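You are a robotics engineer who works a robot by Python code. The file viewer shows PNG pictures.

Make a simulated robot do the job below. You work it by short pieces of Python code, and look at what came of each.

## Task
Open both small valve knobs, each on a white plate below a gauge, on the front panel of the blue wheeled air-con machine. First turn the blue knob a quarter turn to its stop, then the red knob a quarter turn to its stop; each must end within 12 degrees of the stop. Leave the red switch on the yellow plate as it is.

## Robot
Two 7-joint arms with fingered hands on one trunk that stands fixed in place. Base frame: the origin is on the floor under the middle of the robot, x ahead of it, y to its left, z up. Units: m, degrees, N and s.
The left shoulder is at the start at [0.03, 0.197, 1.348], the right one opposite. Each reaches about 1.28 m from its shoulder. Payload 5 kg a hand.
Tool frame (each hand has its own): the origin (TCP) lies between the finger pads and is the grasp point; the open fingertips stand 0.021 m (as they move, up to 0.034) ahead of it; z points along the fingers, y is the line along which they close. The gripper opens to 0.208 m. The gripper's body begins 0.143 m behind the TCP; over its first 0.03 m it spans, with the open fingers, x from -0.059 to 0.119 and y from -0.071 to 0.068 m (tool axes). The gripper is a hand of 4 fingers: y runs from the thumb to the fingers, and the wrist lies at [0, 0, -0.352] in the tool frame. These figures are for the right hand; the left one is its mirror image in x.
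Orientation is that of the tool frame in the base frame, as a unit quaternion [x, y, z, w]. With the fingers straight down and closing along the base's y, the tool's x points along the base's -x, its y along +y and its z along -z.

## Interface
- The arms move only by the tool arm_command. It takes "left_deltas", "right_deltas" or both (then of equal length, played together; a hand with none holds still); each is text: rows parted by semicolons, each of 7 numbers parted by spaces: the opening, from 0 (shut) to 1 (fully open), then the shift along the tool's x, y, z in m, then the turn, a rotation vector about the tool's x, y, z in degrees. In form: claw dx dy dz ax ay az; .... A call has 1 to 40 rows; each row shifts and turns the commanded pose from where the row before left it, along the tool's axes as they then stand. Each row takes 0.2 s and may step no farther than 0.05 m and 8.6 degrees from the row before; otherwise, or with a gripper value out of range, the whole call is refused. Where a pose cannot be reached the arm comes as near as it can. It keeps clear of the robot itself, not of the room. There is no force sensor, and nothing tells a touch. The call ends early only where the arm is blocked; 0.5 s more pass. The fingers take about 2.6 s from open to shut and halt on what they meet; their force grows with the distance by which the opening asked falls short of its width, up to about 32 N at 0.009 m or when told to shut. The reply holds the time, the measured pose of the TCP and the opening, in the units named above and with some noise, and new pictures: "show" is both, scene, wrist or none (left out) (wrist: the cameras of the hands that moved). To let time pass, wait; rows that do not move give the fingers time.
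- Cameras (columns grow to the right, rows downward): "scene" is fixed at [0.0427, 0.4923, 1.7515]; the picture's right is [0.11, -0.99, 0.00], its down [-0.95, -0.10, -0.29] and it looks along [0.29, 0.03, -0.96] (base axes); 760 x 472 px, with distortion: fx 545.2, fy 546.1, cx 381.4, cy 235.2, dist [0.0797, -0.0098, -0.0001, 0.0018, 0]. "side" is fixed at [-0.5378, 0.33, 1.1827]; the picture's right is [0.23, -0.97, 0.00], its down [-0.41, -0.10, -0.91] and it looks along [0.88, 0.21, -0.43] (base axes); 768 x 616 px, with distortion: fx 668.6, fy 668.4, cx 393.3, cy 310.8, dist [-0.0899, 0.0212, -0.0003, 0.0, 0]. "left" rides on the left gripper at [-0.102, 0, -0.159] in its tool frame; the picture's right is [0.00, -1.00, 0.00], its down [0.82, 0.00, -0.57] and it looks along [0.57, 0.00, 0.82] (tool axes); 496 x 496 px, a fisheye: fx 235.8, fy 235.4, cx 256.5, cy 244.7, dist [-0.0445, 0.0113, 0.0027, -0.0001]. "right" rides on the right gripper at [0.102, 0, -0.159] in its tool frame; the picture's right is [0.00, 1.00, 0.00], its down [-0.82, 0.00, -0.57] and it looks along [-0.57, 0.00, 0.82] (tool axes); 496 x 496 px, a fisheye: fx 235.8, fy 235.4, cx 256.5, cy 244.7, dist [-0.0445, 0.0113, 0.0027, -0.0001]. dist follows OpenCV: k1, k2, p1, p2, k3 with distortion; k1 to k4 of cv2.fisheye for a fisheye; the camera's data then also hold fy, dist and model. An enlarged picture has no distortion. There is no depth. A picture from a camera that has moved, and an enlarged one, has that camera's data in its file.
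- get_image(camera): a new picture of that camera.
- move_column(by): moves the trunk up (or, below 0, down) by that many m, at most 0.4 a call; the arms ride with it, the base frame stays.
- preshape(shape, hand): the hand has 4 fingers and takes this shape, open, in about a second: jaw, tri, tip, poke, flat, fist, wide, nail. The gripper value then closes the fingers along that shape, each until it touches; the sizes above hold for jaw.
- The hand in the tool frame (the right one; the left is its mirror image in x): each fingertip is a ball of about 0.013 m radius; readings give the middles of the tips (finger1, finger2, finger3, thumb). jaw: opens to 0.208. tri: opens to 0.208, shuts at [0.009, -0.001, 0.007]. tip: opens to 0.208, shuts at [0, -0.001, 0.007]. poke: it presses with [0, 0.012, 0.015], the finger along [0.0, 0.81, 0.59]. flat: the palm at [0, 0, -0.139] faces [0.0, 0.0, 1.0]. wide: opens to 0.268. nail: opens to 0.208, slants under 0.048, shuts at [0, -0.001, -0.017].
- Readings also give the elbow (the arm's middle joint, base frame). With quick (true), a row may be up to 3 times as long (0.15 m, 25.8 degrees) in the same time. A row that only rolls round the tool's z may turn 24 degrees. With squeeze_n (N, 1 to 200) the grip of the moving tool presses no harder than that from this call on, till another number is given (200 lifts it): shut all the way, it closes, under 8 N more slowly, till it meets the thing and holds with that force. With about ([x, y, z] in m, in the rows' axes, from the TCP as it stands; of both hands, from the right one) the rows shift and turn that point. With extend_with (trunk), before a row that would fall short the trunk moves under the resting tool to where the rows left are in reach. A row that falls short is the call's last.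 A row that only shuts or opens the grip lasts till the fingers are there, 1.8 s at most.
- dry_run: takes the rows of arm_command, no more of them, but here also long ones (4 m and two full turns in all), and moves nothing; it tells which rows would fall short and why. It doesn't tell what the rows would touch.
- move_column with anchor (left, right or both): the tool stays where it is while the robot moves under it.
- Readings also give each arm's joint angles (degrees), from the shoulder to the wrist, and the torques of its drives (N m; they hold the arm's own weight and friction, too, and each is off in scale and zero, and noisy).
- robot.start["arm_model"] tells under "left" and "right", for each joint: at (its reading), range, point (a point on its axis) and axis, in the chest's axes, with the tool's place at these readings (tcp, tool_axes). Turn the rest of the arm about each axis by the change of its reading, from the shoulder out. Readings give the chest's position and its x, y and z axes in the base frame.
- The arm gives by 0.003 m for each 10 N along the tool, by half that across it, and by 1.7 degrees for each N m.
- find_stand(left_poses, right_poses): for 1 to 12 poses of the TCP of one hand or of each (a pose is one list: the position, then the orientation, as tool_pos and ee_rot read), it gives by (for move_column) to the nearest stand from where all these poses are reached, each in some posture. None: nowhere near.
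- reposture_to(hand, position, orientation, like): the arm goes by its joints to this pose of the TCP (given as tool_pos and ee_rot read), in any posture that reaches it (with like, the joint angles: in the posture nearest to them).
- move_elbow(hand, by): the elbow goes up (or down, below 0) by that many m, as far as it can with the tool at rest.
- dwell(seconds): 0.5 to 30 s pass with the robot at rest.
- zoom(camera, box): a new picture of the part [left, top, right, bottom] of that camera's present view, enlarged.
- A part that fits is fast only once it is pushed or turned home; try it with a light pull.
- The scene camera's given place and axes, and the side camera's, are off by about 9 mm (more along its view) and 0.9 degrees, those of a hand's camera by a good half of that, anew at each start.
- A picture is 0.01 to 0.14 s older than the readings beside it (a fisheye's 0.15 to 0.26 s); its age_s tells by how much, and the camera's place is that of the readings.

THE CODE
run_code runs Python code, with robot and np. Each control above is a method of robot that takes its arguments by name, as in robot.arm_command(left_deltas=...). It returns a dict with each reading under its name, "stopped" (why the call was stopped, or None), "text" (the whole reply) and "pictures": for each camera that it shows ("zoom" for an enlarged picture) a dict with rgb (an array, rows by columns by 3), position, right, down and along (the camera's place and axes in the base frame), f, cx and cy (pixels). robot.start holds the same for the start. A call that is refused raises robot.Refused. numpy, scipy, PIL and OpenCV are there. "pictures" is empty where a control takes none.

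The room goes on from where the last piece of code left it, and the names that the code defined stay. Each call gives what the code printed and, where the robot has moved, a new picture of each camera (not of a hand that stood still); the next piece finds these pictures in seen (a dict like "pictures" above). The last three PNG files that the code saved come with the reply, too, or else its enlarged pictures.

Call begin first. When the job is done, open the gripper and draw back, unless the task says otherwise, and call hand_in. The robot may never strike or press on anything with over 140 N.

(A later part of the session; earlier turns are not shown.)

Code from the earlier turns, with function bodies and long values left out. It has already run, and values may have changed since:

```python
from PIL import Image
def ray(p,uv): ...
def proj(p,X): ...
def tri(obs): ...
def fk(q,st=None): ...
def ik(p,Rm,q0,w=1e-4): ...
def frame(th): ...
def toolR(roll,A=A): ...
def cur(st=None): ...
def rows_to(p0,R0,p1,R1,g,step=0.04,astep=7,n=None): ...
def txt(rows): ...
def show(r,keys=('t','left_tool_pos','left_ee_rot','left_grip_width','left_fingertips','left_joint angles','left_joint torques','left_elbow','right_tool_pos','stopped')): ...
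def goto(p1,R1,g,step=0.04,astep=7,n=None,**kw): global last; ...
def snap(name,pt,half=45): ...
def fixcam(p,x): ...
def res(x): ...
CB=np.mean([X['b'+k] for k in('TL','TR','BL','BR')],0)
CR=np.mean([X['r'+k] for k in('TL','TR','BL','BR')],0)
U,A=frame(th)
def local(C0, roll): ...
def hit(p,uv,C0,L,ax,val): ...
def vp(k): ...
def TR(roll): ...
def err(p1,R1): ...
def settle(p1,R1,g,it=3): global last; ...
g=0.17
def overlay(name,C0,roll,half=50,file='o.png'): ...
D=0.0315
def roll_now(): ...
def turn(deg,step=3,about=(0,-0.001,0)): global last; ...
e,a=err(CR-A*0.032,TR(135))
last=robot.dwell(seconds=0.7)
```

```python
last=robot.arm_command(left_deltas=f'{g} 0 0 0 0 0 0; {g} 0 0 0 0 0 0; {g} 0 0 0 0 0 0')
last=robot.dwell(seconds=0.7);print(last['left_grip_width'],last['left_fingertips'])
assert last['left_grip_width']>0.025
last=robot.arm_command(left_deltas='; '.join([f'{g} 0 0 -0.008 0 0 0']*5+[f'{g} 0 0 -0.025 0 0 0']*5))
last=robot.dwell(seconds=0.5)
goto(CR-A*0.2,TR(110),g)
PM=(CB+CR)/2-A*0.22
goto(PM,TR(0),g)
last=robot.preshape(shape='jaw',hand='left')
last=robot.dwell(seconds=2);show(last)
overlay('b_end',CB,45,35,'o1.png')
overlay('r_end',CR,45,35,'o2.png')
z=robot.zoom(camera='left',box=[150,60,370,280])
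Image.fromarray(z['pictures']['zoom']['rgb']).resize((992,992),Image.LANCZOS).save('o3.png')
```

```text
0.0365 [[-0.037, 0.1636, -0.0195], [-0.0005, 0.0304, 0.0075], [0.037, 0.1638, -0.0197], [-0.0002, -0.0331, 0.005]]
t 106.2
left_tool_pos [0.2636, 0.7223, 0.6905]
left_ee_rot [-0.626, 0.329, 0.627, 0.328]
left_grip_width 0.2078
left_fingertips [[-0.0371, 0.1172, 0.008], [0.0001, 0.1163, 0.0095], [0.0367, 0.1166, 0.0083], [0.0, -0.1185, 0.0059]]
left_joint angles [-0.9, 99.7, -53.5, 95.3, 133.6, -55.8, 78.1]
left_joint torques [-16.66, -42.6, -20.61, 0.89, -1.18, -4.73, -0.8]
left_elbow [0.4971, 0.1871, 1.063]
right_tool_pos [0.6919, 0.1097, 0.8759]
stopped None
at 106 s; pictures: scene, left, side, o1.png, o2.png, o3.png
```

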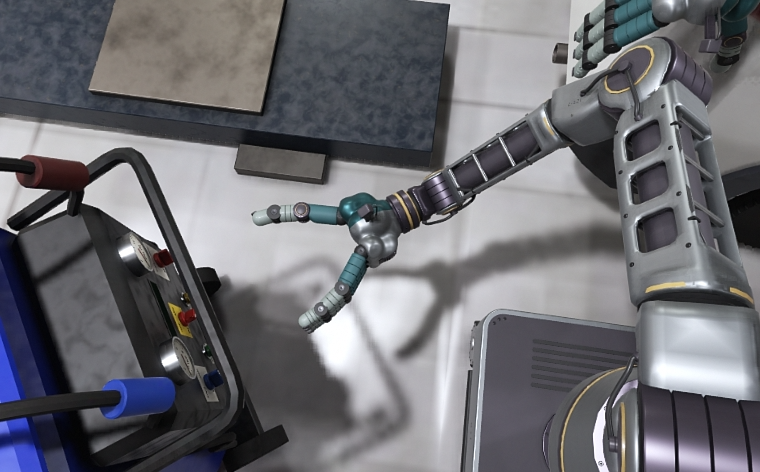

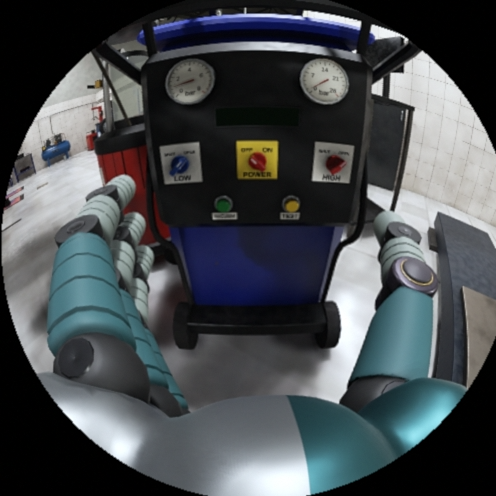

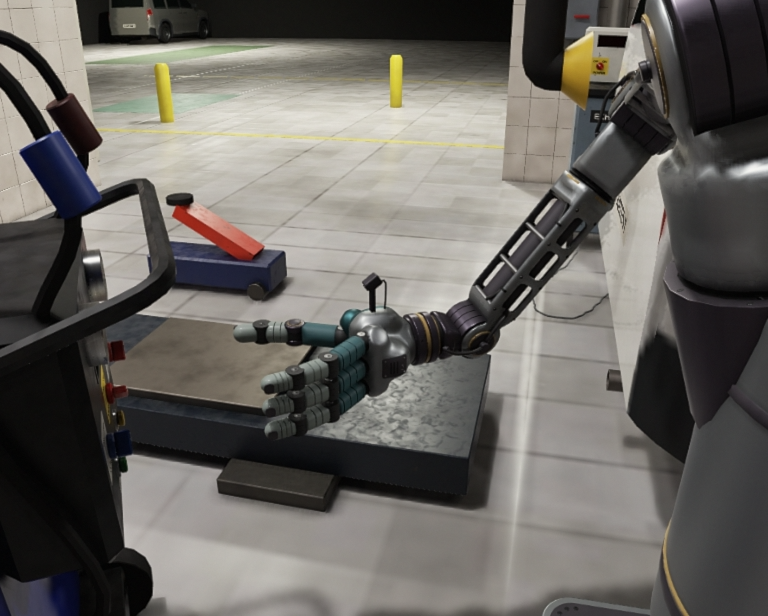

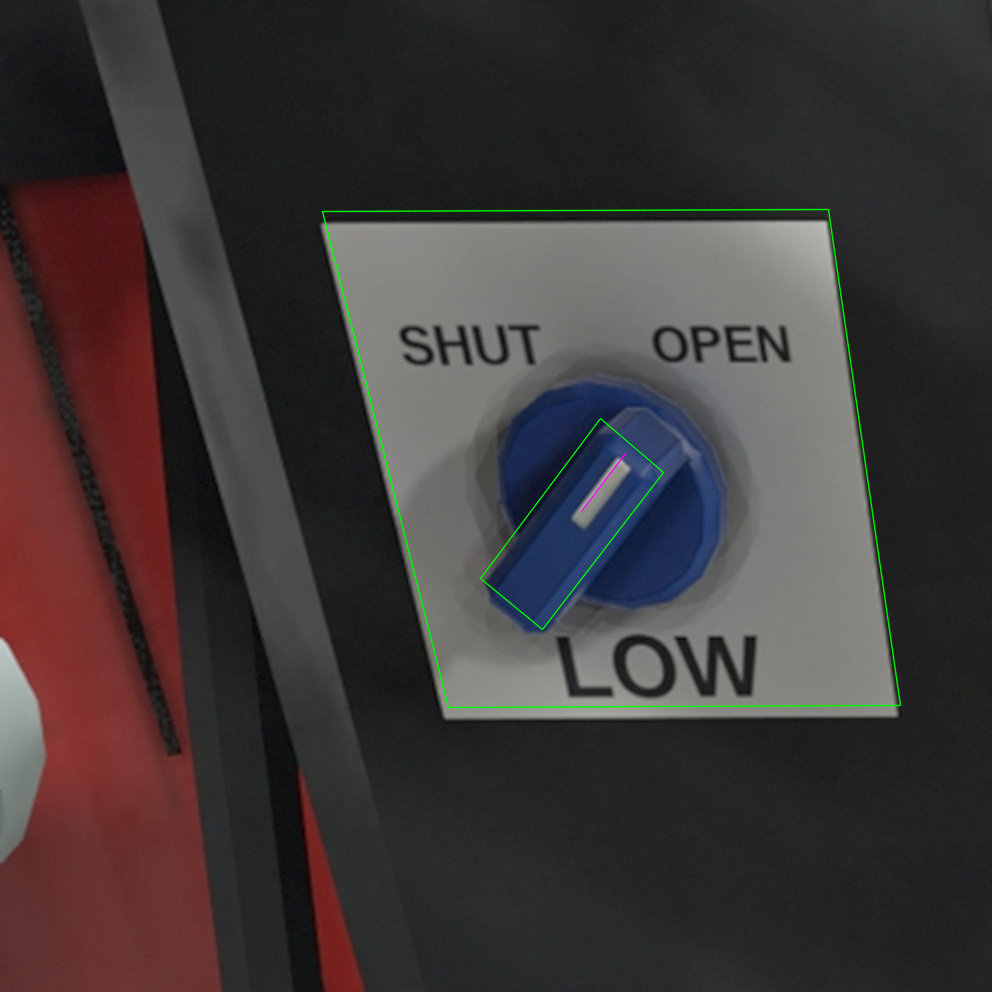

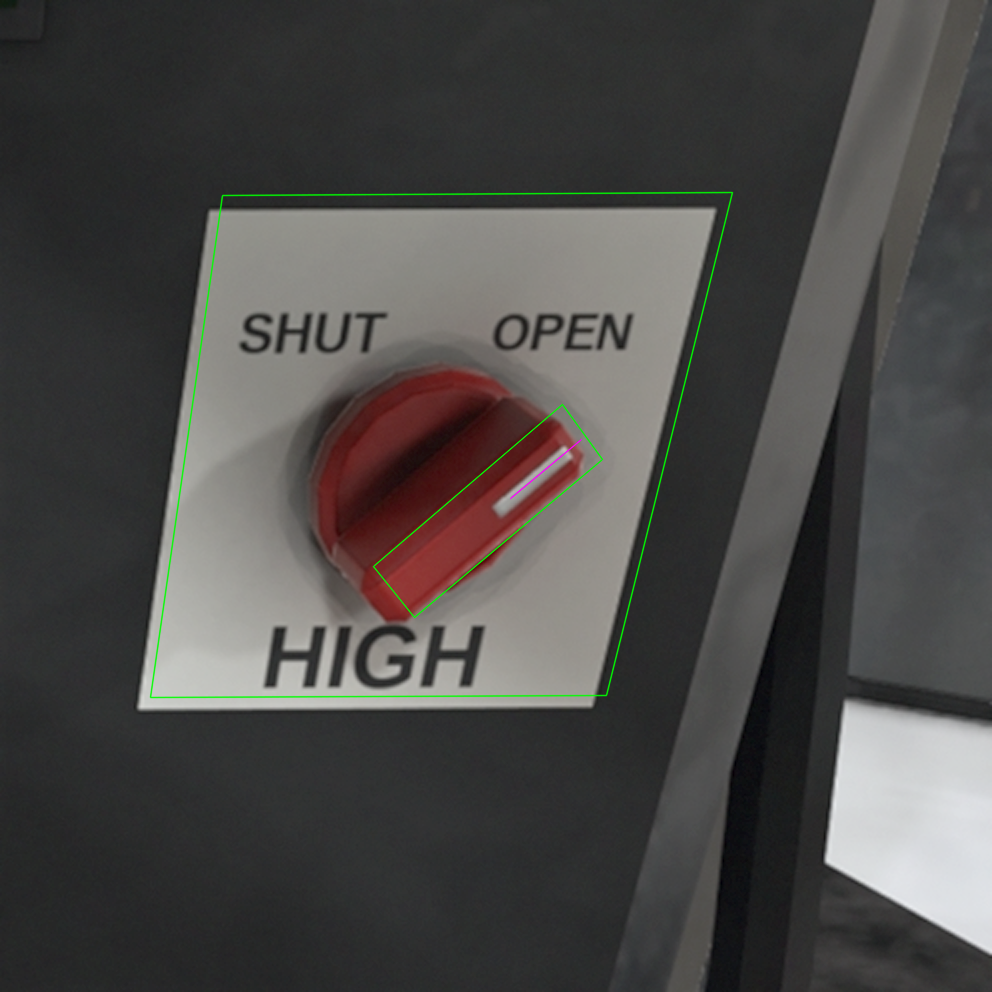

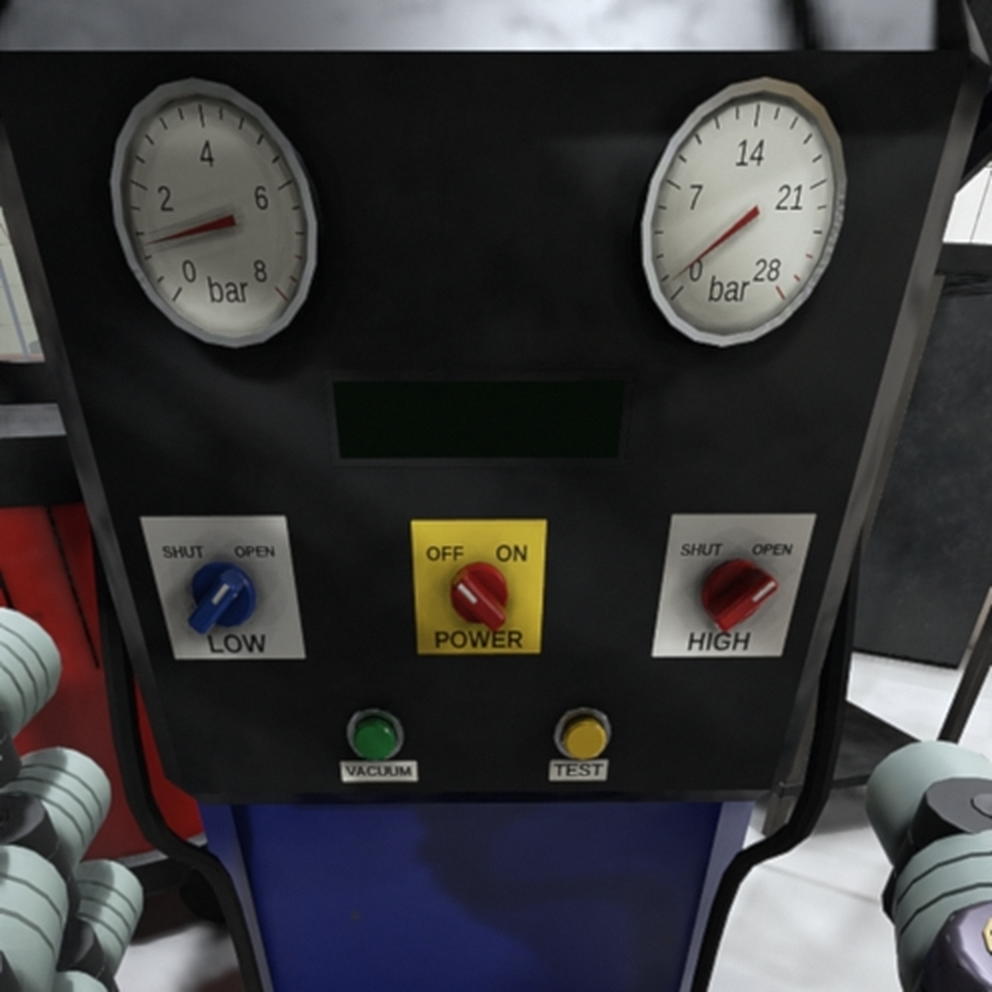

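Request:
hand_in()

```text
Handed in.
```

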